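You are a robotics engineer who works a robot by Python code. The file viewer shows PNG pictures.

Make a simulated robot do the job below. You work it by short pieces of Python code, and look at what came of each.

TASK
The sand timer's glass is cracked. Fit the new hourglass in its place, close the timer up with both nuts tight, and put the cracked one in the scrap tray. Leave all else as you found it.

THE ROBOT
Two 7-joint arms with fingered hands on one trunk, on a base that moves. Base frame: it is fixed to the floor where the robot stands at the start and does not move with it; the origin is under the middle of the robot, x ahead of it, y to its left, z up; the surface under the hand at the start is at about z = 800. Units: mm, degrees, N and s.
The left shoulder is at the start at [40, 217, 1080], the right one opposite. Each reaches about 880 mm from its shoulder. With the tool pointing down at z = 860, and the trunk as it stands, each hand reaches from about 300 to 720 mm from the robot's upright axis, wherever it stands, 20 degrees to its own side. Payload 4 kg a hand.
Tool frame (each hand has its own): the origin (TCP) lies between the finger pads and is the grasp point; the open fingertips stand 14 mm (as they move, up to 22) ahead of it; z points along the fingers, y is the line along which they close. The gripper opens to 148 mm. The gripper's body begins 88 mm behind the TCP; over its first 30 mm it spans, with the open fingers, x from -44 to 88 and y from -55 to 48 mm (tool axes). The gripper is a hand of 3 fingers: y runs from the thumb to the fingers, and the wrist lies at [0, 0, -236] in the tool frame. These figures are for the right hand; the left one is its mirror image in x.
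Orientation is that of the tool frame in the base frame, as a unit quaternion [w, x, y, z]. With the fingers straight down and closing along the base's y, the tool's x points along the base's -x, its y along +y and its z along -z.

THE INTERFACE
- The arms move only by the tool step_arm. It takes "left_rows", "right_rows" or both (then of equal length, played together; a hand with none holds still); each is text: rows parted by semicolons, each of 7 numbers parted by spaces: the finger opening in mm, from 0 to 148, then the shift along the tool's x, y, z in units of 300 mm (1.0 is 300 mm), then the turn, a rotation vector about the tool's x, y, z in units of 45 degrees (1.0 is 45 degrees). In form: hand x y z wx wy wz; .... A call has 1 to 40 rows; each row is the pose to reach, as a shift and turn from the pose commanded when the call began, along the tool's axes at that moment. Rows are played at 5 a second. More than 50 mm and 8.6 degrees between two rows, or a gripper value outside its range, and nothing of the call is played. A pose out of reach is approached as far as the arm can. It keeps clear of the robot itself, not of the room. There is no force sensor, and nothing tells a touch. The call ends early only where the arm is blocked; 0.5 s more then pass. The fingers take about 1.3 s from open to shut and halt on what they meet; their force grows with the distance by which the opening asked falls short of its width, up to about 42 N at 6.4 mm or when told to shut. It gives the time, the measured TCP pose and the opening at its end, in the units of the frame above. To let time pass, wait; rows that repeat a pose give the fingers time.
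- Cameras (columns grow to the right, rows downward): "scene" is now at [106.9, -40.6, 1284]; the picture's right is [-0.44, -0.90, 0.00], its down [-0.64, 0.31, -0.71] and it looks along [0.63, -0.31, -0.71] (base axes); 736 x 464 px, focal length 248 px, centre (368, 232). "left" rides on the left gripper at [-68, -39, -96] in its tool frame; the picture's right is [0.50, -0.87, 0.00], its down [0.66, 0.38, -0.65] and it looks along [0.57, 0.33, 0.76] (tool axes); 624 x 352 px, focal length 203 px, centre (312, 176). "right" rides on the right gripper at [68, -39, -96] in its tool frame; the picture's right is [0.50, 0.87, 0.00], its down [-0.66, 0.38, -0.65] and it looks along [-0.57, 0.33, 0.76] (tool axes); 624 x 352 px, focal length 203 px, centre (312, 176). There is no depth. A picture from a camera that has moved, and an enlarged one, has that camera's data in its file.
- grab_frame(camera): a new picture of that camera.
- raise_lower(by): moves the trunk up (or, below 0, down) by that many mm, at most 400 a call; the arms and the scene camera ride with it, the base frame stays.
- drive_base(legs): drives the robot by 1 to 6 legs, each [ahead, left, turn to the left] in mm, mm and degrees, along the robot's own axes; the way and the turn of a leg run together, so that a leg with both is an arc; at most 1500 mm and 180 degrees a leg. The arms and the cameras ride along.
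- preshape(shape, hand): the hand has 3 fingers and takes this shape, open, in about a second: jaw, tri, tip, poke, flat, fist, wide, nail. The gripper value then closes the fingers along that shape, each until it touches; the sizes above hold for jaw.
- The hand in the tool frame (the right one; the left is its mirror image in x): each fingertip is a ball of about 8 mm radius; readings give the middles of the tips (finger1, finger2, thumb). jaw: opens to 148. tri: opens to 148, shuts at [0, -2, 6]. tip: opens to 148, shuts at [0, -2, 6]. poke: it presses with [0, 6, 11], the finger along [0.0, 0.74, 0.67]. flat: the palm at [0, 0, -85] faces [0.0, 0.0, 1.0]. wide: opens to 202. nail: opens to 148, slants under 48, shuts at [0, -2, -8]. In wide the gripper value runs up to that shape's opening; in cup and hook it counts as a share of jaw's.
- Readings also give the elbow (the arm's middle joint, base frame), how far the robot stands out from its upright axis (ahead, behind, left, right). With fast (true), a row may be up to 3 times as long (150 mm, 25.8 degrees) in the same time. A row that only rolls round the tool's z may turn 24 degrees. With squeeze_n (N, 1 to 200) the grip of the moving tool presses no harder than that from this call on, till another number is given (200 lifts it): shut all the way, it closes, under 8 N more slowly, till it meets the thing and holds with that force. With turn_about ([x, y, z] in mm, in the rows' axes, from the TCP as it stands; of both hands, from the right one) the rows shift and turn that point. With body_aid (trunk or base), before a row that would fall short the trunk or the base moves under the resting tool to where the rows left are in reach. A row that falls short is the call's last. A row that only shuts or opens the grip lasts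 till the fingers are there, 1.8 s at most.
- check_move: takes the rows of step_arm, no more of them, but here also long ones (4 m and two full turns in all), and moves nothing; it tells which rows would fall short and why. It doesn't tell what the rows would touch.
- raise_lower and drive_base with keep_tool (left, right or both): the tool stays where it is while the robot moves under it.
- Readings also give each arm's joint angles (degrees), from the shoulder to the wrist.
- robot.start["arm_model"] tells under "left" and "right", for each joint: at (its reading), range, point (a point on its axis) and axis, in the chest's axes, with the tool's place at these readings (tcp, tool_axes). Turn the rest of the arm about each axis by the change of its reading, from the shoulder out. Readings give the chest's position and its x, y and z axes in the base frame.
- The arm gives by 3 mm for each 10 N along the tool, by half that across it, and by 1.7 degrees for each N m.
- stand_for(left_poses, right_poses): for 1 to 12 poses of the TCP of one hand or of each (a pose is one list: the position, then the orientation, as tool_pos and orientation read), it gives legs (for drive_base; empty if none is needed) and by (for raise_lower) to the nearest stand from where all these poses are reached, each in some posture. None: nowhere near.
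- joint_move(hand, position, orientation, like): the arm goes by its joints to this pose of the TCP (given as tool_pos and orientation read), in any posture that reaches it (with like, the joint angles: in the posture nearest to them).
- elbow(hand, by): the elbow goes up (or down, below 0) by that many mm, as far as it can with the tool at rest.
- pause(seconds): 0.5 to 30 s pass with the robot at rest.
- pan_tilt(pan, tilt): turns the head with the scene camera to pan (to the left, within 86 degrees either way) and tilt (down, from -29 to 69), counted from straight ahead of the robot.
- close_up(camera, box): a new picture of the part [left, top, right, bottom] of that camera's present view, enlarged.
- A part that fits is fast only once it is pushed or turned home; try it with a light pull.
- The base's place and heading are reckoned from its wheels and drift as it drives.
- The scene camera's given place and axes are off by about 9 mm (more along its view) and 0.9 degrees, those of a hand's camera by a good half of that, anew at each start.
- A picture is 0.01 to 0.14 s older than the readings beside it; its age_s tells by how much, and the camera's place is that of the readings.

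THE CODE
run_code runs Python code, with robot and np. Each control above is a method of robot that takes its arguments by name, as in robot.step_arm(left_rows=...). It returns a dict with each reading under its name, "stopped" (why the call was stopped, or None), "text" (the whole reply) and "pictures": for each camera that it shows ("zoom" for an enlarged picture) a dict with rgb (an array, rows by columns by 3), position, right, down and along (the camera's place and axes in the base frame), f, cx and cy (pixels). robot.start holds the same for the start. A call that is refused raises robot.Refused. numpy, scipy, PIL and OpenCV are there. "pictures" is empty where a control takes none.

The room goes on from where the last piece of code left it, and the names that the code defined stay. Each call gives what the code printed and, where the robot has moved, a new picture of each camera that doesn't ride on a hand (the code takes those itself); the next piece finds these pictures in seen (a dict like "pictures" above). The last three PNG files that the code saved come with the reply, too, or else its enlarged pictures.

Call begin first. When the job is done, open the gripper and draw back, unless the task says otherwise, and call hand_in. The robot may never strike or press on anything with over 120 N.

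Request:
begin()

```text
The code runs in /workdir/runs/start0.
t: 0.0
left_tool_pos: [494.9, 115.2, 1003.2]
left_orientation: [-0.001, 0.0, 1.0, 0.001]
left_grip_width: 148.0
left_shape: jaw
left_fingertips: [[-71.4, 41.2, 5.5], [71.6, 40.6, 5.6], [0.0, -82.0, 5.8]]
left_joint angles: [113.1, 27.2, -95.0, 93.6, -107.9, 115.7, -62.2]
left_elbow: [352.4, 355.3, 1206.3]
right_tool_pos: [351.5, -285.1, 1052.3]
right_orientation: [-0.001, 0.0, 1.0, 0.0]
right_grip_width: 147.8
right_shape: jaw
right_fingertips: [[70.8, 41.6, 6.1], [-71.4, 41.4, 6.5], [-0.1, -82.2, 6.0]]
right_joint angles: [111.4, 58.2, -73.0, 120.9, -121.0, 148.4, 100.1]
right_elbow: [240.7, -512.7, 1167.7]
trunk travel left (down, up): [-250.0, 256.0]
robot x, y, heading: [-1.1, 1.5, -0.1]
stands out: [589.0, 276.0, 422.0, 584.0]
chest position: [3.6, -1.1, 1080.0]
chest axes: [[1.0, 0.0, -0.0042], [0.0, 1.0, 0.0009], [0.0042, -0.0009, 1.0]]
head pan, tilt: [-25.9, 44.8]
at 0 s; pictures: scene
```

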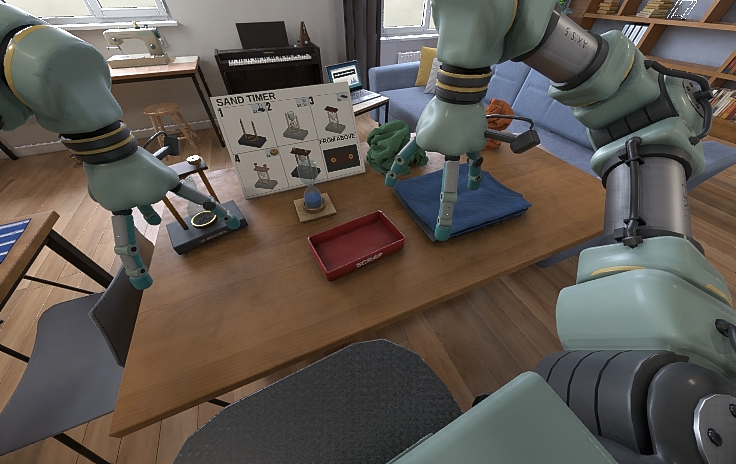

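```python
from PIL import Image
import numpy as np, json
print(robot.start.keys())
print(robot.start['arm_model'])
r=robot.close_up(camera='scene', box=[205,75,375,205])
print(r['text'])
Image.fromarray(r['pictures']['zoom']['rgb']).save('a.png')
r=robot.close_up(camera='scene', box=[140,140,280,270])
Image.fromarray(r['pictures']['zoom']['rgb']).save('b.png')
r=robot.grab_frame(camera='left')
Image.fromarray(r['pictures']['left']['rgb']).save('c.png')
print(r['text'])
```

```text
dict_keys(['stopped', 'text', 't', 'left_tool_pos', 'left_orientation', 'left_grip_width', 'left_shape', 'left_fingertips', 'left_joint angles', 'left_elbow', 'right_tool_pos', 'right_orientation', 'right_grip_width', 'right_shape', 'right_fingertips', 'right_joint angles', 'right_elbow', 'trunk travel left (down, up)', 'robot x, y, heading', 'stands out', 'chest position', 'chest axes', 'head pan, tilt', 'pictures', 'arm_model'])
{'left': {'at': [113.05, 27.16, -95.02, 93.57, -107.89, 115.67, -62.17], 'range': [[-66.0, 170.0], [-23.0, 147.0], [-147.0, 147.0], [2.0, 144.0], [-164.0, 164.0], [-164.0, 164.0], [-172.0, 172.0]], 'point': [[35.5, 147.4, 0.8], [35.5, 217.5, 0.8], [125.0, 267.6, 39.3], [347.5, 357.7, 132.2], [408.5, 288.6, 149.8], [484.1, 116.2, 164.6], [484.5, 116.1, 109.6]], 'axis': [[0.0, -1.0, 0.0009], [-0.3955, 0.0008, 0.9185], [-0.8172, -0.4568, -0.3514], [0.3572, 0.077, -0.9308], [-0.4005, 0.9129, -0.0781], [0.4, 0.7664, 0.5027], [-0.0074, 0.0006, 1.0]], 'slides': [False, False, False, False, False, False, False], 'tcp': [485.9, 116.0, -71.1], 'tool_axes': [[-1.0, -0.0007, -0.0074], [-0.0007, 1.0, -0.0006], [0.0074, -0.0006, -1.0]]}, 'right': {'at': [111.37, 58.15, -72.98, 120.92, -120.95, 148.38, 100.1], 'range': [[-66.0, 170.0], [-23.0, 147.0], [-147.0, 147.0], [2.0, 144.0],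 [-164.0, 164.0], [-164.0, 164.0], [-172.0, 172.0]], 'point': [[35.5, -145.5, 1.1], [35.5, -215.6, 1.2], [89.2, -308.7, 22.5], [234.1, -510.6, 89.6], [283.7, -447.4, 138.0], [341.0, -283.1, 211.6], [341.4, -283.2, 156.6]], 'axis': [[0.0, -1.0, 0.0009], [0.3682, -0.0008, -0.9297], [0.4906, -0.8493, 0.195], [-0.5833, -0.1538, 0.7975], [0.3033, 0.8697, 0.3895], [-0.1481, 0.8518, -0.5025], [0.0076, -0.0014, -1.0]], 'slides': [False, False, False, False, False, False, False], 'tcp': [342.8, -283.5, -24.1], 'tool_axes': [[-1.0, 0.0, -0.0076], [0.0, 1.0, -0.0014], [0.0076, -0.0014, -1.0]]}}
3.57 times; it has an f, cx and cy of its own
taken
at 0 s; pictures: a.png, b.png, c.png
```

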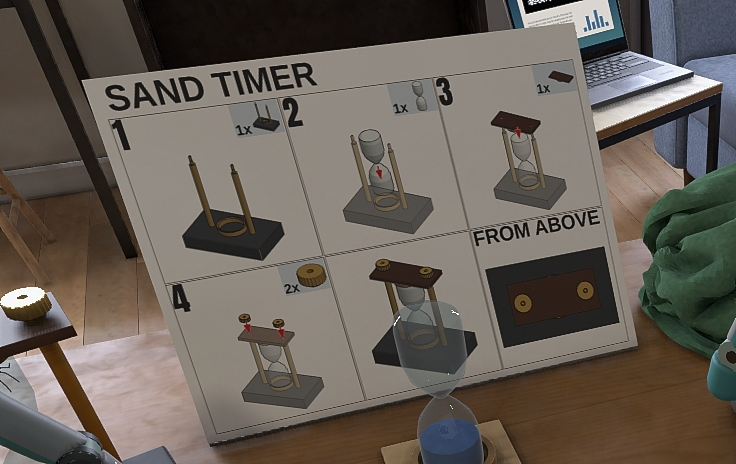

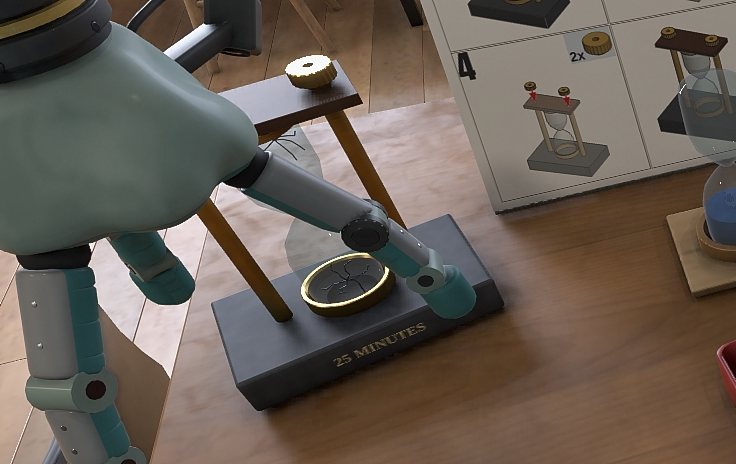

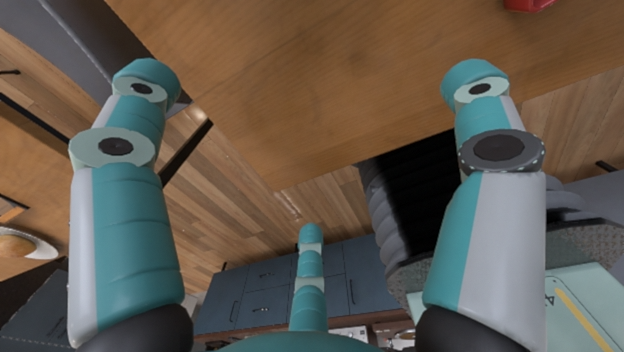

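```python
from scipy.spatial.transform import Rotation as Rot
import cv2
np.set_printoptions(precision=1, suppress=True)
def ray(p,u,v):
    d=np.array(p['along'])+np.array(p['right'])*(u-p['cx'])/p['f']+np.array(p['down'])*(v-p['cy'])/p['f']
    return np.array(p['position'],float), d/np.linalg.norm(d)
def hit(p,u,v,z=800):
    o,d=ray(p,u,v); return o+d*(z-o[2])/d[2]
def proj(p,X):
    d=np.array(X,float)-np.array(p['position'])
    z=d@np.array(p['along'])
    return np.array([p['cx']+p['f']*(d@np.array(p['right']))/z, p['cy']+p['f']*(d@np.array(p['down']))/z])
def tri(obs):
    A=np.zeros((3,3));b=np.zeros(3)
    for p,u,v in obs:
        o,d=ray(p,u,v); M=np.eye(3)-np.outer(d,d); A+=M;b+=M@o
    X=np.linalg.solve(A,b)
    return X,[np.round(np.linalg.norm(np.cross(X-ray(p,u,v)[0],ray(p,u,v)[1])),1) for p,u,v in obs]
def save(p,name,scale=1):
    im=Image.fromarray(p['rgb'])
    if scale!=1: im=im.resize((int(im.width*scale),int(im.height*scale)),Image.LANCZOS)
    im.save(name)
S0=robot.start['pictures']['scene']
print({k:v for k,v in S0.items() if k!='rgb'})
for n,(u,v) in dict(baseFL=(178,255),baseFR=(248,228),padFL=(300,223),padFR=(336,212),trayFL=(329,281),trayFR=(404,246),tableFL=(110,434),tableFR=(606,232),cardL=(247,200),cardR=(366,173),ring=(316,205)).items():
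    print(n,hit(S0,u,v))
r=robot.close_up(camera='scene', box=[270,150,420,290]); save(r['pictures']['zoom'],'a.png')
r=robot.grab_frame(camera='right'); save(r['pictures']['right'],'b.png')
r=robot.close_up(camera='scene', box=[215,130,300,200]); save(r['pictures']['zoom'],'c.png')
```

```text
{'position': array([ 106.9,  -40.6, 1284. ]), 'right': array([-0.4, -0.9,  0. ]), 'down': array([-0.6,  0.3, -0.7]), 'along': array([ 0.6, -0.3, -0.7]), 'f': 247.9, 'cx': 368.0, 'cy': 232.0, 'age_s': 0.064}
baseFL [675.7 215.3 800. ]
baseFR [701.3  44.  800. ]
padFL [658.2 -92.4 800. ]
padFR [ 658.7 -202.2  800. ]
trayFL [ 436.6 -101.2  800. ]
trayFR [ 453.5 -313.7  800. ]
tableFL [321.5 290.6 800. ]
tableFR [ 254.7 -843.   800. ]
cardL [835.9  30.5 800. ]
cardR [ 814.9 -376.5  800. ]
ring [ 716.8 -158.3  800. ]
at 0 s; pictures: a.png, b.png, c.png
```

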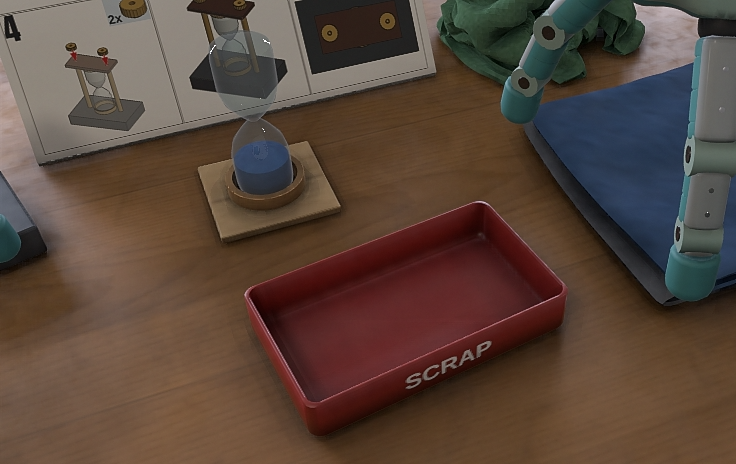

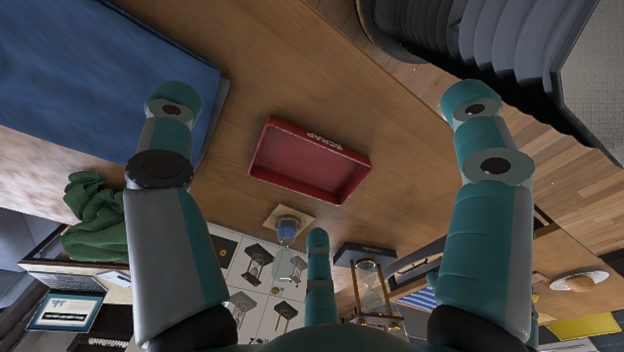

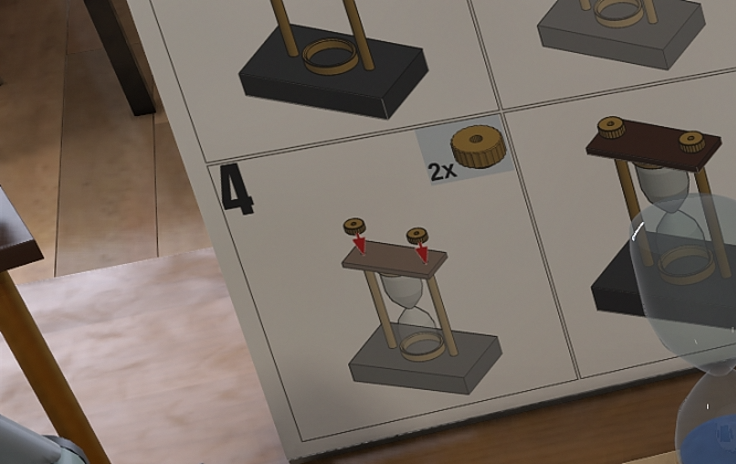

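```python
ST={}
def upd(r):
    for k,v in r.items():
        if k not in('pictures','text'): ST[k]=v
    return r
upd(robot.start)
def q2R(q): return Rot.from_quat([q[1],q[2],q[3],q[0]])
def R2q(R):
    x,y,z,w=R.as_quat(); return [float(w),float(x),float(y),float(z)]
def pose(h): return np.array(ST[h+'_tool_pos'],float), q2R(ST[h+'_orientation'])
GR={'left':148.,'right':148.}
def mkrows(h,wps,step=40,ang=7.5,base=None):
    """wps: list of (pos,R,grip) absolute; returns list of rows"""
    p0,R0=base if base is not None else pose(h)
    rows=[];pp,Rp,gp=p0,R0,GR[h]
    for (p,R,g) in wps:
        p=pp if p is None else np.array(p,float); R=Rp if R is None else R; g=gp if g is None else g
        rv=(Rp.inv()*R).as_rotvec()
        n=max(1,int(np.ceil(max(np.linalg.norm(p-pp)/step,np.degrees(np.linalg.norm(rv))/ang)-1e-6)))
        for i in range(1,n+1):
            pi=pp+(p-pp)*i/n; Ri=Rp*Rot.from_rotvec(rv*i/n)
            s=R0.inv().apply(pi-p0)/300; w=np.degrees((R0.inv()*Ri).as_rotvec())/45
            rows.append([g,*s,*w])
        pp,Rp,gp=p,R,g
    return rows
def txt(rows): return '; '.join(' '.join('%.5f'%x for x in r) for r in rows)
def show(h):
    p,R=pose(h); M=R.as_matrix()
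    print(h,'t',ST['t'],'pos',p,'z',np.round(M[:,2],3).tolist(),'y',np.round(M[:,1],3).tolist(),'grip',ST[h+'_grip_width'],'J',ST[h+'_joint angles'])
def path(h,wps,step=40,ang=7.5,quiet=False,**kw):
    rows=mkrows(h,wps,step,ang)
    assert len(rows)<=40,len(rows)
    r=upd(robot.step_arm(**{h+'_rows':txt(rows)},**kw)); GR[h]=rows[-1][0]
    if r['stopped']: print('STOPPED',r['stopped'])
    if not quiet: show(h)
    return r
def mv(h,p=None,R=None,g=None,**kw): return path(h,[(p,R,g)],**kw)
def chk(h,wps):
    rows=mkrows(h,wps,step=1000,ang=170)
    r=robot.check_move(**{h+'_rows':txt(rows)}); print(r['text']); return r
DOWN=q2R([0,0,1,0])
def Rz(a): return Rot.from_euler('z',a,degrees=True)
def Ry(a): return Rot.from_euler('y',a,degrees=True)
def Rx(a): return Rot.from_euler('x',a,degrees=True)
def cam(c): return robot.grab_frame(camera=c)['pictures'][c]
def zoom(c,box): return robot.close_up(camera=c,box=[int(round(b)) for b in box])['pictures']['zoom']
r=mv('left',[420,330,1080])
print(r['text'])
r=upd(robot.pan_tilt(pan=12,tilt=35))
S1=cam('scene')
u,v=proj(S1,[730,130,890]);print(u,v)
Z1=zoom('scene',[u-70,v-55,u+70,v+55]); save(Z1,'a.png')
```

```text
left t 2.7 pos [ 415.8  329.9 1081. ] z [-0.002, 0.002, -1.0] y [0.0, 1.0, 0.002] grip 148.0 J [134.9, 55.6, -107.6, 101.8, -110.1, 132.0, -92.3]
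t: 2.7
left_tool_pos: [415.8, 329.9, 1081.0]
left_orientation: [-0.001, 0.0, 1.0, 0.001]
left_grip_width: 148.0
left_shape: jaw
left_fingertips: [[-71.4, 41.2, 5.5], [71.6, 40.6, 5.6], [0.0, -82.0, 5.8]]
left_joint angles: [134.9, 55.6, -107.6, 101.8, -110.1, 132.0, -92.3]
left_elbow: [208.2, 501.5, 1236.9]
right_tool_pos: [350.1, -284.6, 1052.6]
right_orientation: [-0.002, 0.0, 1.0, 0.0]
right_grip_width: 147.8
right_shape: jaw
right_fingertips: [[70.8, 41.6, 6.1], [-71.4, 41.4, 6.5], [-0.1, -82.2, 6.0]]
right_joint angles: [111.3, 58.2, -73.0, 120.8, -120.9, 148.3, 100.0]
right_elbow: [238.3, -512.7, 1169.1]
left joints allow a turn about the tool's z of: [80.0, -280.0]
trunk travel left (down, up): [-250.0, 256.0]
robot x, y, heading: [-1.1, 1.5, -0.1]
stands out: [511.0, 276.0, 576.0, 583.0]
chest position: [3.4, -0.2, 1079.7]
chest axes: [[1.0, 0.0, -0.0036], [0.0, 1.0, 0.0], [0.0036, 0.0, 1.0]]
head pan, tilt: [-25.9, 44.8]
374.3541852922437 224.5390109407719
at 4 s; pictures: scene, a.png
```

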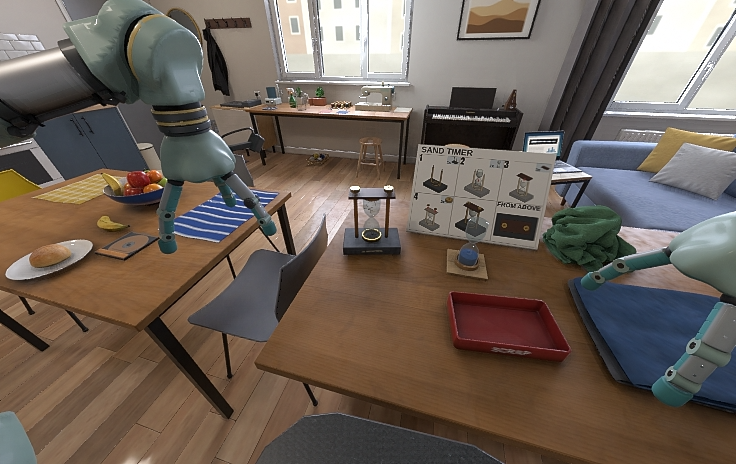

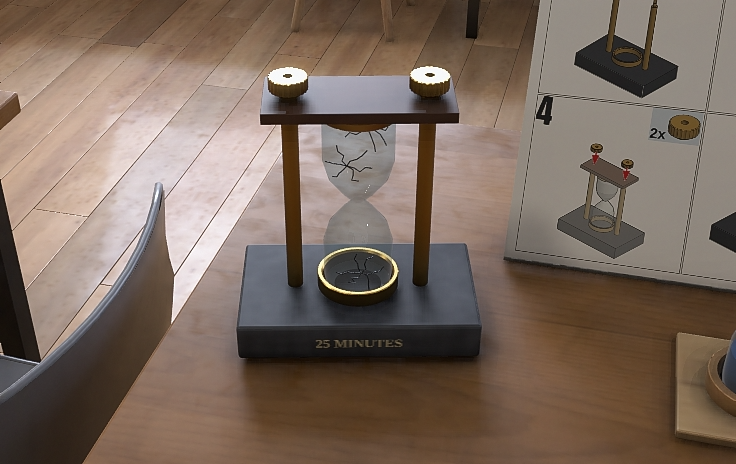

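```python
print({k:v for k,v in S1.items() if k!='rgb'})
for n,(u,v) in dict(FL=(238,358),FR=(479,356)).items(): print(n,hit(Z1,u,v))
r=upd(robot.pan_tilt(pan=10,tilt=69))
S2=cam('scene'); save(S2,'a.png',1.5)
print(robot.stand_for(left_poses=[[730,130,990,0,0,1,0],[700,-150,900,0,0,1,0]],right_poses=[[730,80,990,0,0,1,0],[480,-210,900,0,0,1,0]])['text'])
```

```text
{'position': array([ 121.1,   20.5, 1300.2]), 'right': array([ 0.2, -1. , -0. ]), 'down': array([-0.6, -0.1, -0.8]), 'along': array([ 0.8,  0.2, -0.6]), 'f': 247.9, 'cx': 368.0, 'cy': 232.0, 'age_s': 0.09}
FL [677.1 216.8 800. ]
FR [715.7  44.2 800. ]
legs: None
by: None
at 6 s; pictures: scene, a.png
```

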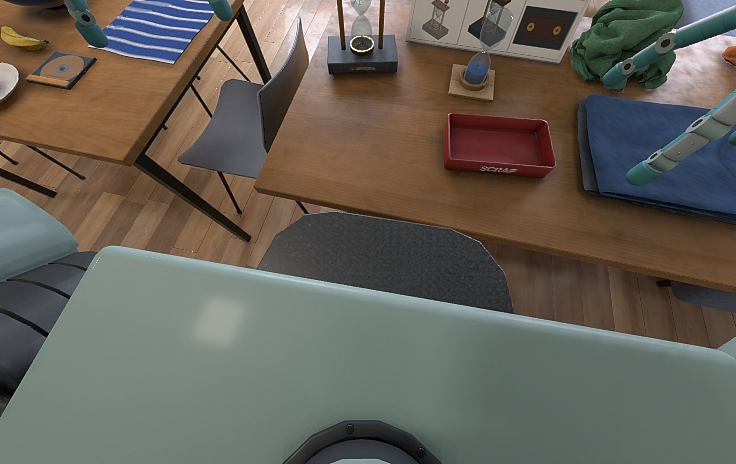

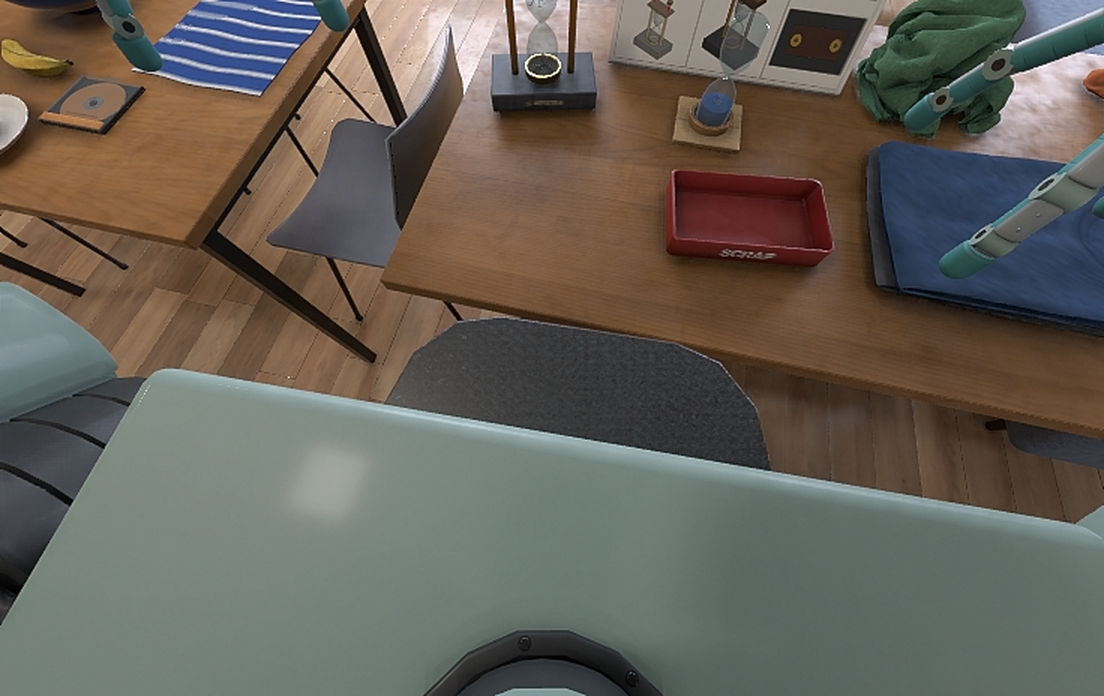

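```python
for kw in [dict(left_poses=[[745,190,990,0,0,1,0]]),dict(left_poses=[[765,80,990,0,0,1,0]]),dict(left_poses=[[765,80,990,0,0,1,0],[745,190,990,0,0,1,0]]),dict(right_poses=[[765,80,990,0,0,1,0]]),dict(right_poses=[[700,-155,940,0,0,1,0]]),dict(left_poses=[[700,-155,940,0,0,1,0]])]:
    print(kw, robot.stand_for(**kw)['text'].replace('\n',' '))
L1=cam('left');R1=cam('right'); save(L1,'a.png',1.7); save(R1,'b.png',1.7)
for u,v in [(330,212),(400,219),(480,240),(512,310),(260,265),(255,186),(730,275)]: print((u,v),hit(S2,u,v),hit(S2,u,v,900))
```

```text
{'left_poses': [[745, 190, 990, 0, 0, 1, 0]]} legs: [[75.0, 75.0, 0.0], [0.0, 0.0, -60.0]] by: -100.0
{'left_poses': [[765, 80, 990, 0, 0, 1, 0]]} legs: [[75.0, 0.0, 0.0], [0.0, 0.0, -90.0]] by: 0.0
{'left_poses': [[765, 80, 990, 0, 0, 1, 0], [745, 190, 990, 0, 0, 1, 0]]} legs: [[75.0, 75.0, 0.0], [0.0, 0.0, -90.0]] by: 0.0
{'right_poses': [[765, 80, 990, 0, 0, 1, 0]]} legs: [[75.0, 0.0, 0.0], [0.0, 0.0, 90.0]] by: 0.0
{'right_poses': [[700, -155, 940, 0, 0, 1, 0]]} legs: [[75.0, 0.0, 0.0], [0.0, 0.0, 30.0]] by: -100.0
{'left_poses': [[700, -155, 940, 0, 0, 1, 0]]} legs: [[0.0, -75.0, 0.0], [0.0, 0.0, -60.0]] by: 100.0
(330, 212) [285.2 124.4 800. ] [240.8  99.3 900. ]
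(400, 219) [294.5 -16.7 800. ] [248.  -10.6 900. ]
(480, 240) [ 277.3 -174.5  800. ] [ 234.6 -133.6  900. ]
(512, 310) [ 156.1 -231.3  800. ] [ 140.2 -177.8  900. ]
(260, 265) [156.2 227.7 800. ] [140.3 179.8 900. ]
(255, 186) [316.8 293.9 800. ] [265.4 231.3 900. ]
(730, 275) [ 288.2 -626.2  800. ] [ 243.1 -485.4  900. ]
at 6 s; pictures: scene, a.png, b.png
```

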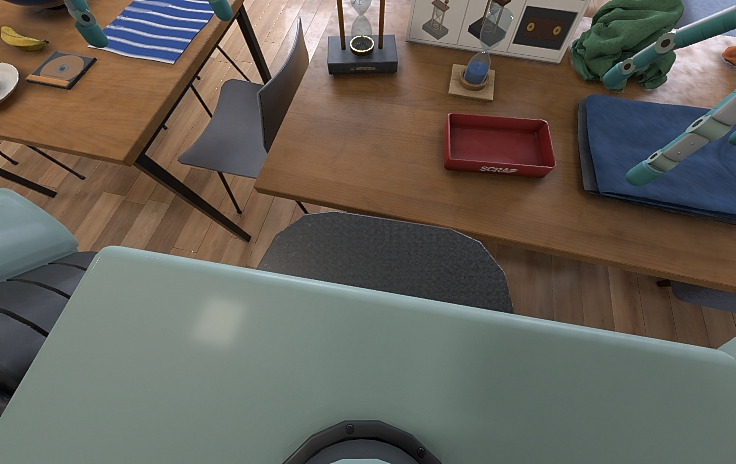

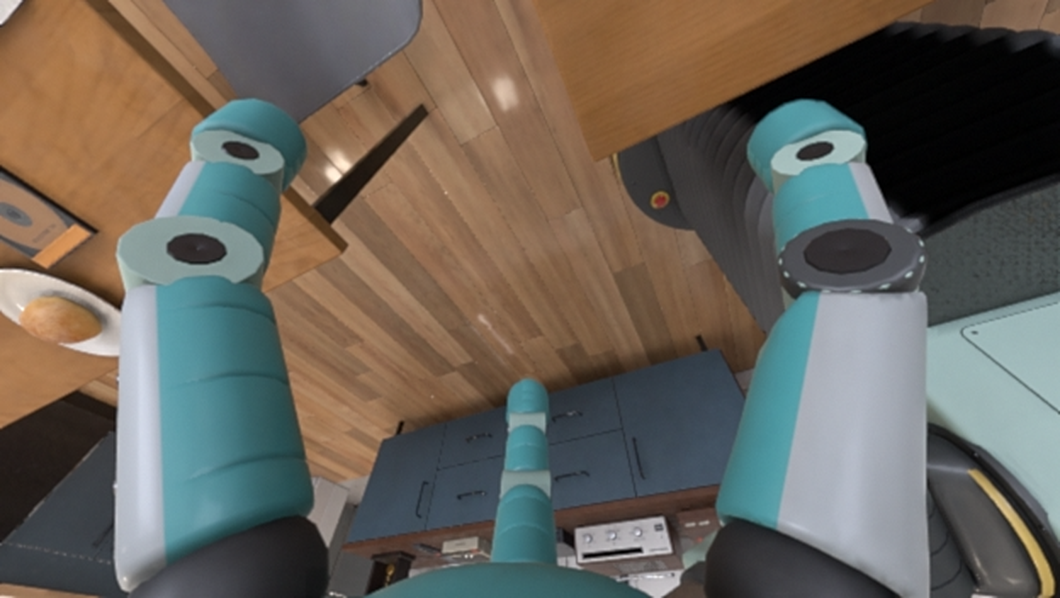

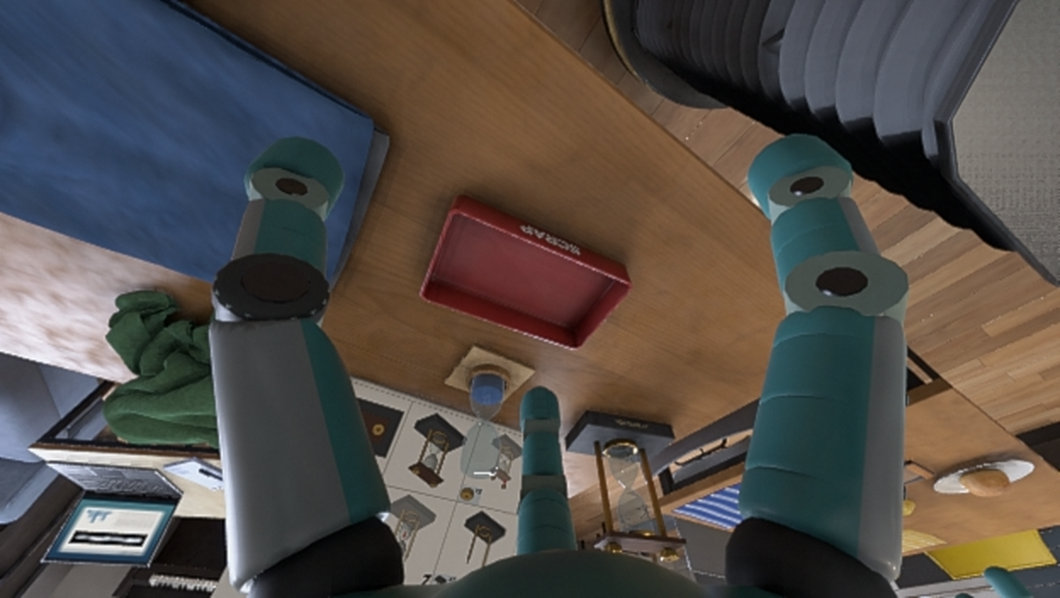

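```python
print('col',tri([(R1,945/1.7,122/1.7),(S2,480,240)]))
print('col',tri([(R1,952/1.7,185/1.7),(S2,452,230)]))
print('col',tri([(R1,945/1.7,122/1.7),(S2,452,230)]))
print('table corner',tri([(L1,596/1.7,161/1.7),(S2,255,186),(S0,110,434),(S1,256,364)]))
ZR=zoom('right',[320,225,430,352]); save(ZR,'a.png')
print(robot.start['stands out'])
print('traycorner',tri([(R1,632/1.7,279/1.7),(S2,446,157),(S0,324,268)]))
```

```text
col (array([ 215.4, -112.7,  949.2]), [np.float64(1.9), np.float64(1.9)])
col (array([226.6, -74.6, 950.9]), [np.float64(6.1), np.float64(6.1)])
col (array([219.1, -86.1, 932.6]), [np.float64(10.2), np.float64(10.2)])
table corner (array([327.1, 299. , 785.7]), [np.float64(5.8), np.float64(4.8), np.float64(1.3), np.float64(0.4)])
[589.0, 276.0, 422.0, 584.0]
traycorner (array([443.7, -95.7, 827.2]), [np.float64(6.0), np.float64(5.5), np.float64(10.2)])
at 6 s; pictures: a.png
```

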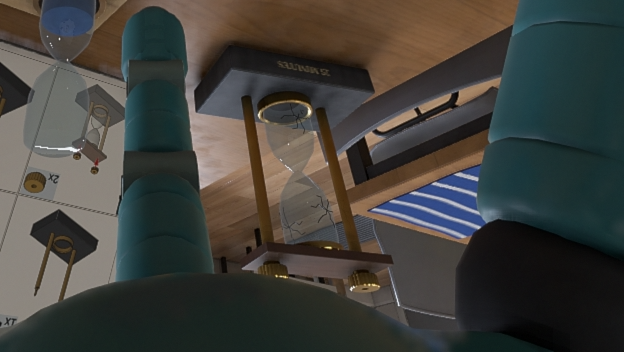

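```python
print('nutL',tri([(Z1,287,75),(ZR,364,287)]))
print('nutR',tri([(Z1,430,74),(ZR,273,277)]))
print('ring',tri([(Z1,358,271),(ZR,285,108)]))
print('baseFL top',tri([(Z1,237,326),(ZR,366,68)]))
print('baseFR top',tri([(Z1,481,324),(ZR,229,44)]))
print('postL foot',tri([(Z1,295,283),(ZR,321,110)]))
print('postR foot',tri([(Z1,421,281),(ZR,247,98)]))
for u,v in [(258,268),(275,235),(300,216),(330,211),(400,219),(452,230),(480,240),(500,268),(512,310)]: print((u,v),hit(S2,u,v,950))
for u,v in [(255,186),(300,196),(520,240),(730,280)]: print('edge',hit(S2,u,v,795))
AM=robot.start['arm_model']
def fk(h,q):
    m=AM[h]; R=Rot.identity(); t=np.zeros(3); pts=[]
    Rm=np.eye(3)
    for i in range(7):
        a=np.array(m['axis'][i]);a/=np.linalg.norm(a);p=np.array(m['point'][i])
        pts.append(Rm@p+t)
        Ri=Rot.from_rotvec(a*np.radians(q[i]-m['at'][i])).as_matrix()
        t=Rm@(p-Ri@p)+t; Rm=Rm@Ri
    return Rm@np.array(m['tcp'])+t, Rm@np.array(m['tool_axes']).T, pts
def chest():
    return np.array(ST['chest position']),np.array(ST['chest axes']).T
for h in ('left','right'):
    p,R,pts=fk(h,ST[h+'_joint angles']); c,A=chest(); print(h,c+A@p,ST[h+'_tool_pos'],c+A@pts[3],ST[h+'_elbow'])
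```

```text
nutL (array([ 739.5,  188.5, 1002.5]), [np.float64(2.7), np.float64(2.7)])
nutR (array([ 760.5,   95.9, 1001.8]), [np.float64(2.1), np.float64(2.1)])
ring (array([749.6, 141.8, 839.1]), [np.float64(0.5), np.float64(0.5)])
baseFL top (array([692. , 222.8, 805.3]), [np.float64(9.4), np.float64(9.4)])
baseFR top (array([725.3,  45.7, 810.3]), [np.float64(9.5), np.float64(9.5)])
postL foot (array([736.2, 187. , 833.6]), [np.float64(2.9), np.float64(2.9)])
postR foot (array([756.7,  94.3, 834.1]), [np.float64(2.4), np.float64(2.4)])
(258, 268) [128.3 157.  950. ]
(275, 235) [173.8 149.6 950. ]
(300, 216) [205.8 125.  950. ]
(330, 211) [220.  87. 950.]
(400, 219) [224.7  -7.6 950. ]
(452, 230) [220.9 -76.8 950. ]
(480, 240) [ 213.3 -113.1  950. ]
(500, 268) [ 180.4 -138.   950. ]
(512, 310) [ 132.3 -151.   950. ]
edge [319.4 297.  795. ]
edge [312.7 196.  795. ]
edge [ 293.  -253.4  795. ]
edge [ 280.6 -630.1  795. ]
left [ 412.1  330.5 1084.5] [415.9, 330.1, 1081.0] [ 208.   502.7 1236.1] [208.2, 501.5, 1236.9]
right [ 346.5 -283.8 1054.2] [350.1, -284.6, 1052.5] [ 237.7 -510.9 1168.2] [238.3, -512.7, 1169.1]
at 6 s; pictures: none, as the robot has not moved
```

```python
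r=upd(robot.raise_lower(by=70)); print(r['stopped'])
r=upd(robot.drive_base(legs=[[0,0,-30],[50*0.866+20*0.5,50*0.5-20*0.866,0]])); print(r['text'])
r=upd(robot.pan_tilt(pan=30,tilt=45))
```

```text
None
t: 10.3
left_tool_pos: [573.4, 65.8, 1152.5]
left_orientation: [0.0, 0.253, 0.968, -0.001]
left_grip_width: 148.0
left_shape: jaw
left_fingertips: [[-71.4, 41.2, 5.5], [71.6, 40.6, 5.6], [0.0, -82.0, 5.8]]
left_joint angles: [134.6, 55.8, -107.0, 101.9, -110.5, 132.6, -92.5]
left_elbow: [478.0, 317.0, 1303.6]
right_tool_pos: [216.2, -437.5, 1123.0]
right_orientation: [0.0, 0.253, 0.967, 0.0]
right_grip_width: 147.8
right_shape: jaw
right_fingertips: [[70.8, 41.6, 6.1], [-71.4, 41.4, 6.5], [-0.1, -82.2, 6.0]]
right_joint angles: [111.3, 58.2, -72.9, 120.9, -121.0, 148.6, 100.0]
right_elbow: [9.2, -582.7, 1237.0]
trunk travel left (down, up): [-320.0, 186.0]
robot x, y, heading: [51.9, -16.9, -29.4]
stands out: [509.0, 276.0, 577.0, 583.0]
chest position: [52.8, -20.9, 1148.4]
chest axes: [[0.8724, -0.4888, -0.0023], [0.4888, 0.8724, 0.0], [0.002, -0.0011, 1.0]]
head pan, tilt: [10.0, 68.7]
at 12 s; pictures: scene
```

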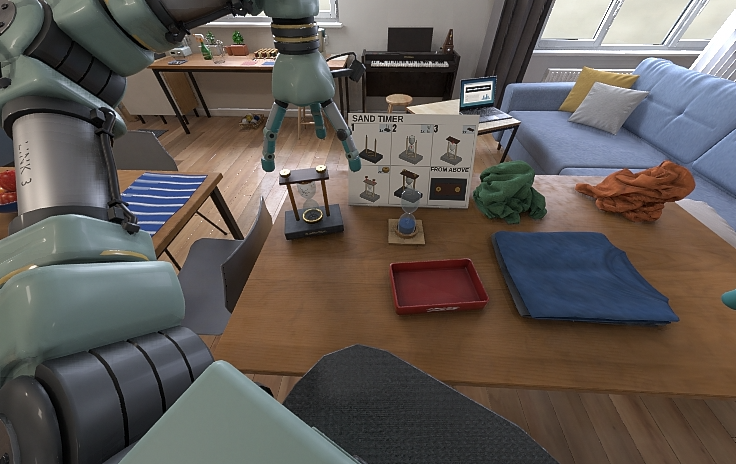

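```python
S3=cam('scene')
print('cardTL',tri([(S1,419,143),(S3,348,114),(S0,209,97)]))
print('cardTR',tri([(S1,556,151),(S3,474,113),(S0,347,82)]))
print('cardBL',tri([(S1,406,231),(S3,349,206),(S0,245,199)]))
for sh in ['tip','nail','tri']:
    r=upd(robot.preshape(shape=sh,hand='left')); GR['left']=148
    print(sh,ST['left_fingertips'],ST['left_grip_width'])
    for g in (50,28):
        mv('left',g=g,quiet=True); print('  ',g,ST['left_fingertips'],ST['left_grip_width'],ST['left_tool_pos'])
    save(cam('left'),sh+'.png',1.3)
```

```text
cardTL (array([ 920.9,   29.8, 1078.9]), [np.float64(3.4), np.float64(6.8), np.float64(6.9)])
cardTR (array([ 923.7, -350.6, 1076.5]), [np.float64(6.5), np.float64(17.4), np.float64(15.1)])
cardBL (array([812.2,  36.7, 821.9]), [np.float64(1.2), np.float64(4.4), np.float64(4.6)])
tip [[-71.4, 41.2, 5.5], [71.6, 40.6, 5.6], [0.0, -82.0, 5.8]] 148.0
   50 [[-27.9, 16.1, 5.5], [28.3, 16.5, 6.3], [0.2, -33.2, 6.0]] 48.8 [576.3, 63.8, 1151.8]
   28 [[-18.3, 10.0, 5.3], [17.9, 9.8, 5.9], [-0.3, -22.8, 6.8]] 27.0 [576.3, 63.8, 1151.8]
nail [[-69.7, 39.5, 5.9], [70.2, 39.9, 6.4], [-0.2, -81.6, 6.3]] 136.7
   50 [[-29.3, 16.3, -7.1], [27.5, 16.6, -6.5], [0.3, -32.8, -7.4]] 49.6 [576.3, 63.8, 1151.8]
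   28 [[-18.6, 11.5, -8.5], [18.0, 10.8, -7.9], [-0.9, -23.0, -8.1]] 25.7 [576.3, 63.8, 1151.8]
tri [[-68.7, 39.7, 6.5], [69.6, 39.6, 6.2], [-0.8, -79.0, 7.5]] 142.5
   50 [[-25.5, 15.3, 5.4], [26.4, 15.0, 5.4], [0.2, -34.3, 6.0]] 49.6 [576.3, 63.8, 1151.8]
   28 [[-18.3, 10.4, 6.0], [17.6, 9.6, 5.7], [-0.2, -21.6, 6.1]] 27.9 [576.3, 63.8, 1151.8]
at 25 s; pictures: scene, tip.png, nail.png, tri.png
```

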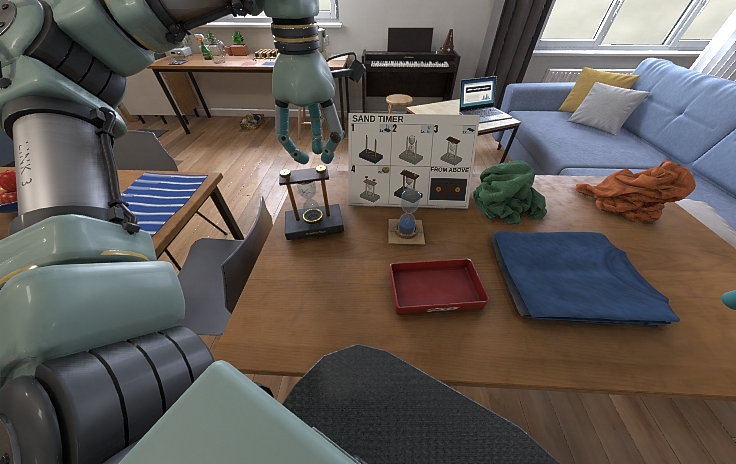

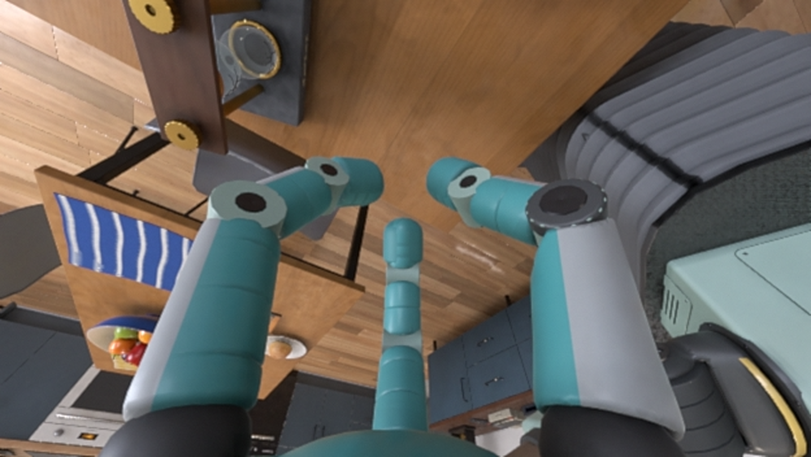

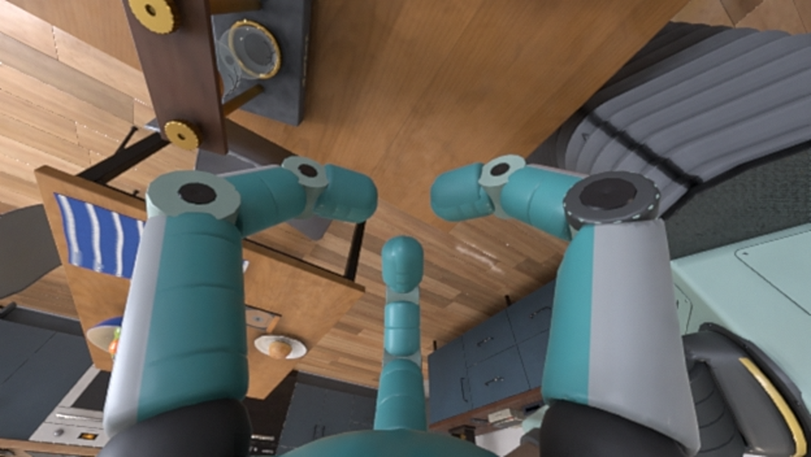

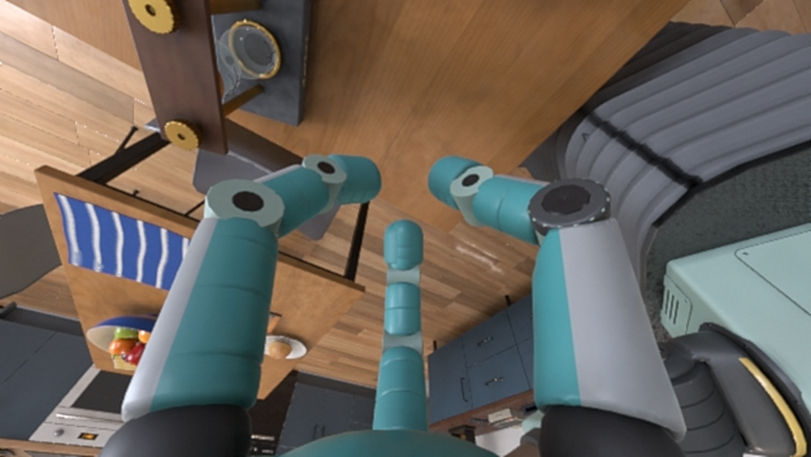

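```python
def Y(psi): return Rz(psi)*DOWN
def yaw(h='left'):
    R=pose(h)[1]*DOWN.inv(); return np.degrees(np.arctan2(R.as_matrix()[1,0],R.as_matrix()[0,0]))
VIEWS=[]
def snap(h='left',box=None):
    p=cam(h) if box is None else zoom(h,box)
    p['tp'],p['tR']=pose(h); return p
mv('left',[700,142,1120],Y(-30),g=90)
mv('left',[745,142,1075],Y(-77.5))
A1=snap(); save(A1,'a.png',1.6)
print(ST['left joints allow a turn about the tool\'s z of'] if 'left joints allow a turn about the tool\'s z of' in ST else None)
mv('left',[745,142,1075],Y(12.5),ang=8)
A2=snap(); save(A2,'b.png',1.6)
mv('left',[745,142,1075],Y(102.5),ang=8)
A3=snap(); save(A3,'c.png',1.6)
```

```text
left t 27.3 pos [ 697.6  140.7 1119.7] z [0.006, 0.0, -1.0] y [0.497, 0.868, 0.003] grip 89.0 J [132.1, 56.5, -118.4, 77.0, -116.4, 128.1, -119.3]
left t 29.1 pos [ 746.   142.6 1075.6] z [-0.009, 0.002, -1.0] y [0.976, 0.216, -0.008] grip 89.1 J [125.2, 52.6, -122.2, 65.2, -110.0, 118.4, -170.6]
[0.0, -360.0]
left t 32.0 pos [ 745.3  141.4 1074.2] z [0.002, -0.002, -1.0] y [-0.213, 0.977, -0.002] grip 89.1 J [121.5, 54.5, -114.0, 66.7, -116.8, 122.2, -81.0]
left t 34.8 pos [ 744.2  143.2 1075.7] z [-0.002, 0.001, -1.0] y [-0.975, -0.221, 0.001] grip 89.1 J [116.5, 55.3, -104.4, 66.4, -125.6, 128.9, 6.0]
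at 35 s; pictures: scene, a.png, b.png, c.png
```

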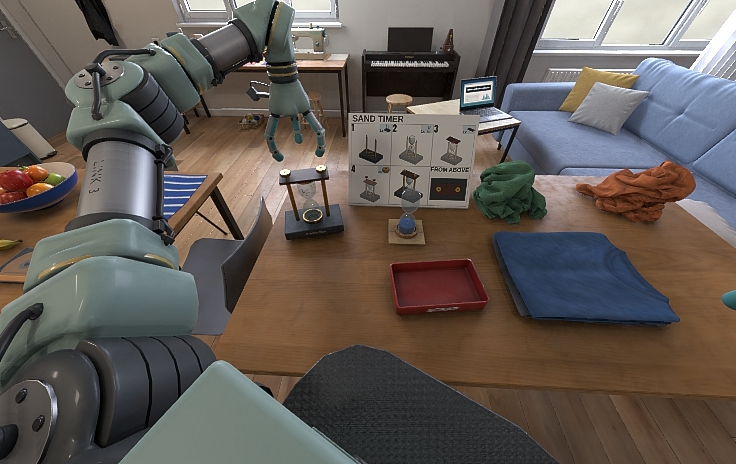

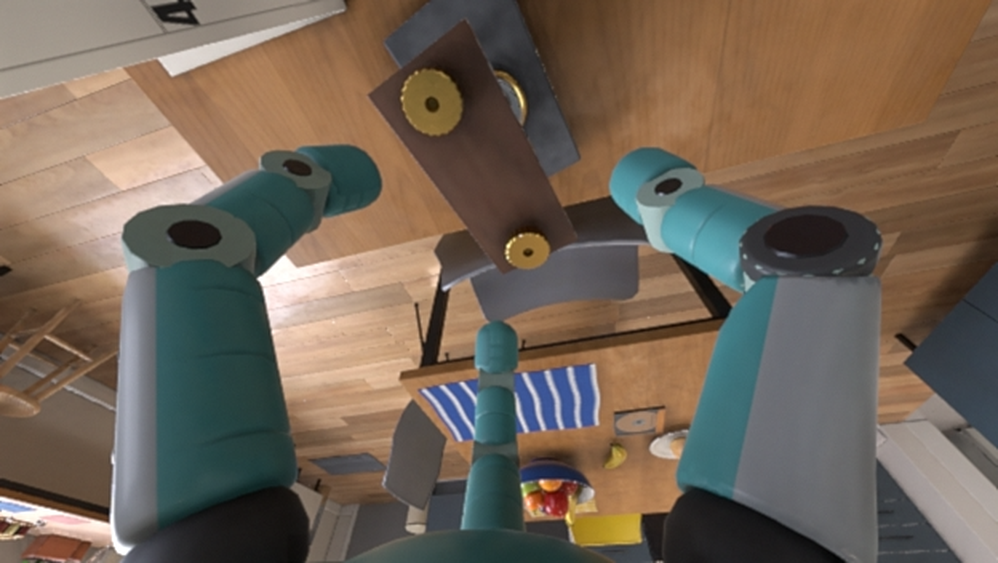

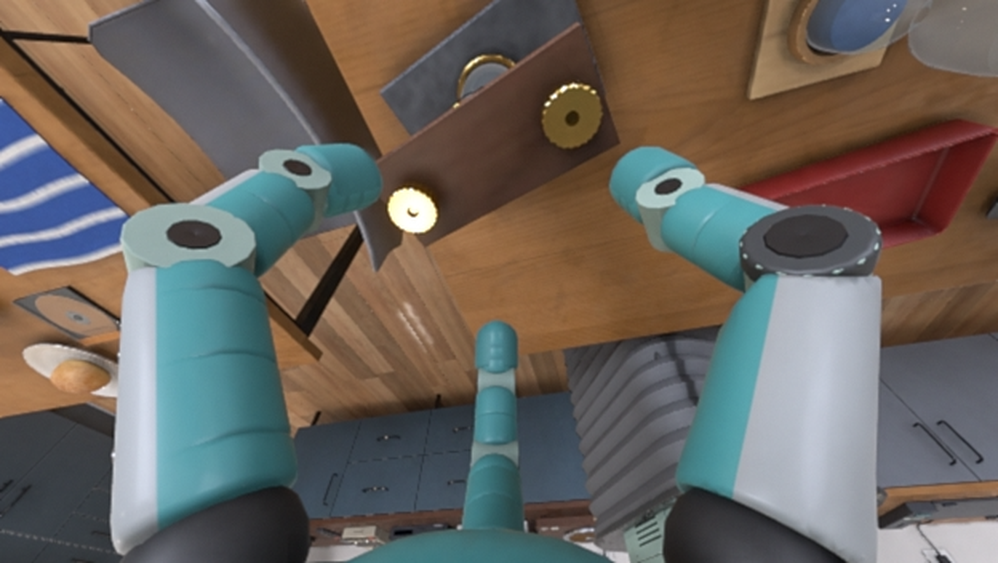

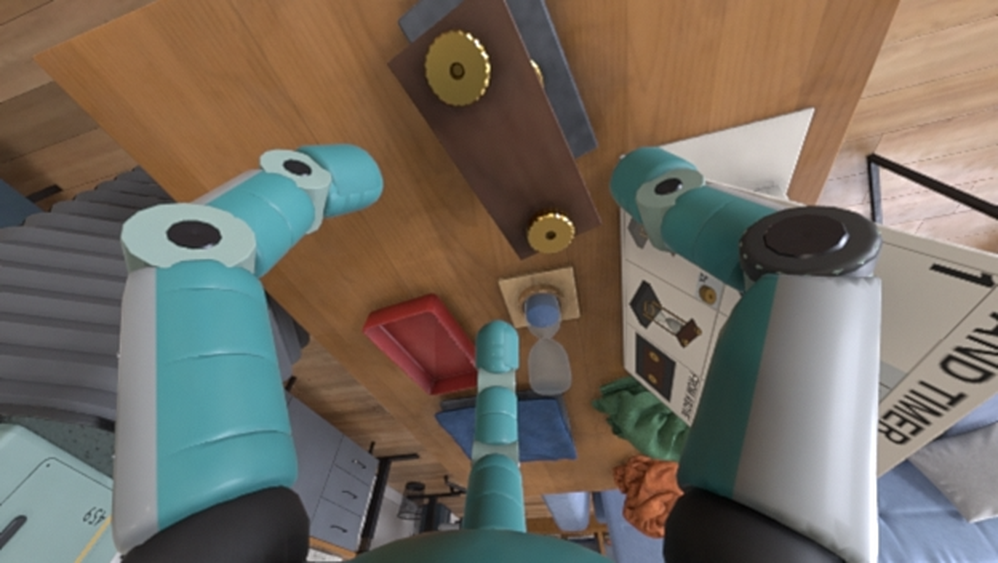

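```python
mv('left',[745,142,1075],Y(192.5),ang=8)
A4=snap(); save(A4,'a.png',1.6)
mv('left',[735,142,1045],Y(240),ang=8)
A5=snap(); save(A5,'b.png',1.6)
mv('left',[735,150,1130],Y(150),ang=8)
A6=snap(); save(A6,'c.png',1.6)
for A in (A1,A2,A3,A4,A5,A6):
    Ri=A['tR'].inv(); print(Ri.apply(A['position']-A['tp']),np.round(Ri.apply(A['along']),4).tolist(),np.round(Ri.apply(A['right']),4).tolist(),A['f'],A['age_s'])
```

```text
left t 37.6 pos [ 746.   142.1 1074. ] z [0.002, 0.002, -1.0] y [0.211, -0.978, -0.002] grip 89.1 J [110.4, 55.6, -92.7, 66.0, -137.2, 137.0, 90.5]
left t 39.4 pos [ 734.6  141.5 1045.4] z [0.0, 0.0, -1.0] y [0.87, -0.492, 0.0] grip 89.1 J [103.0, 58.8, -84.8, 73.0, -140.1, 137.0, 142.6]
left t 42.4 pos [ 736.   150.7 1129.7] z [0.004, -0.009, -1.0] y [-0.506, -0.863, 0.006] grip 89.1 J [123.9, 53.7, -107.5, 63.3, -128.6, 136.9, 45.8]
[-66.8 -38.5 -94.8] [0.564, 0.33, 0.757] [0.5043, -0.8635, 0.0009] 203.1 0.063
[-69.1 -36.7 -98. ] [0.5643, 0.3245, 0.7591] [0.499, -0.8667, -0.0004] 203.1 0.07
[-67.3 -39.3 -94.3] [0.5683, 0.3285, 0.7545] [0.5015, -0.8651, -0.0012] 203.1 0.094
[-66.5 -39.4 -97.4] [0.5669, 0.3263, 0.7565] [0.4991, -0.8666, 0.0] 203.1 0.068
[-66.5 -38.8 -96.9] [0.5658, 0.3279, 0.7565] [0.5018, -0.8651, -0.0004] 203.1 0.079
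[-67.9 -38.6 -95.4] [0.5654, 0.3265, 0.7574] [0.5012, -0.8653, -0.0011] 203.1 0.069
at 42 s; pictures: scene, a.png, b.png, c.png
```

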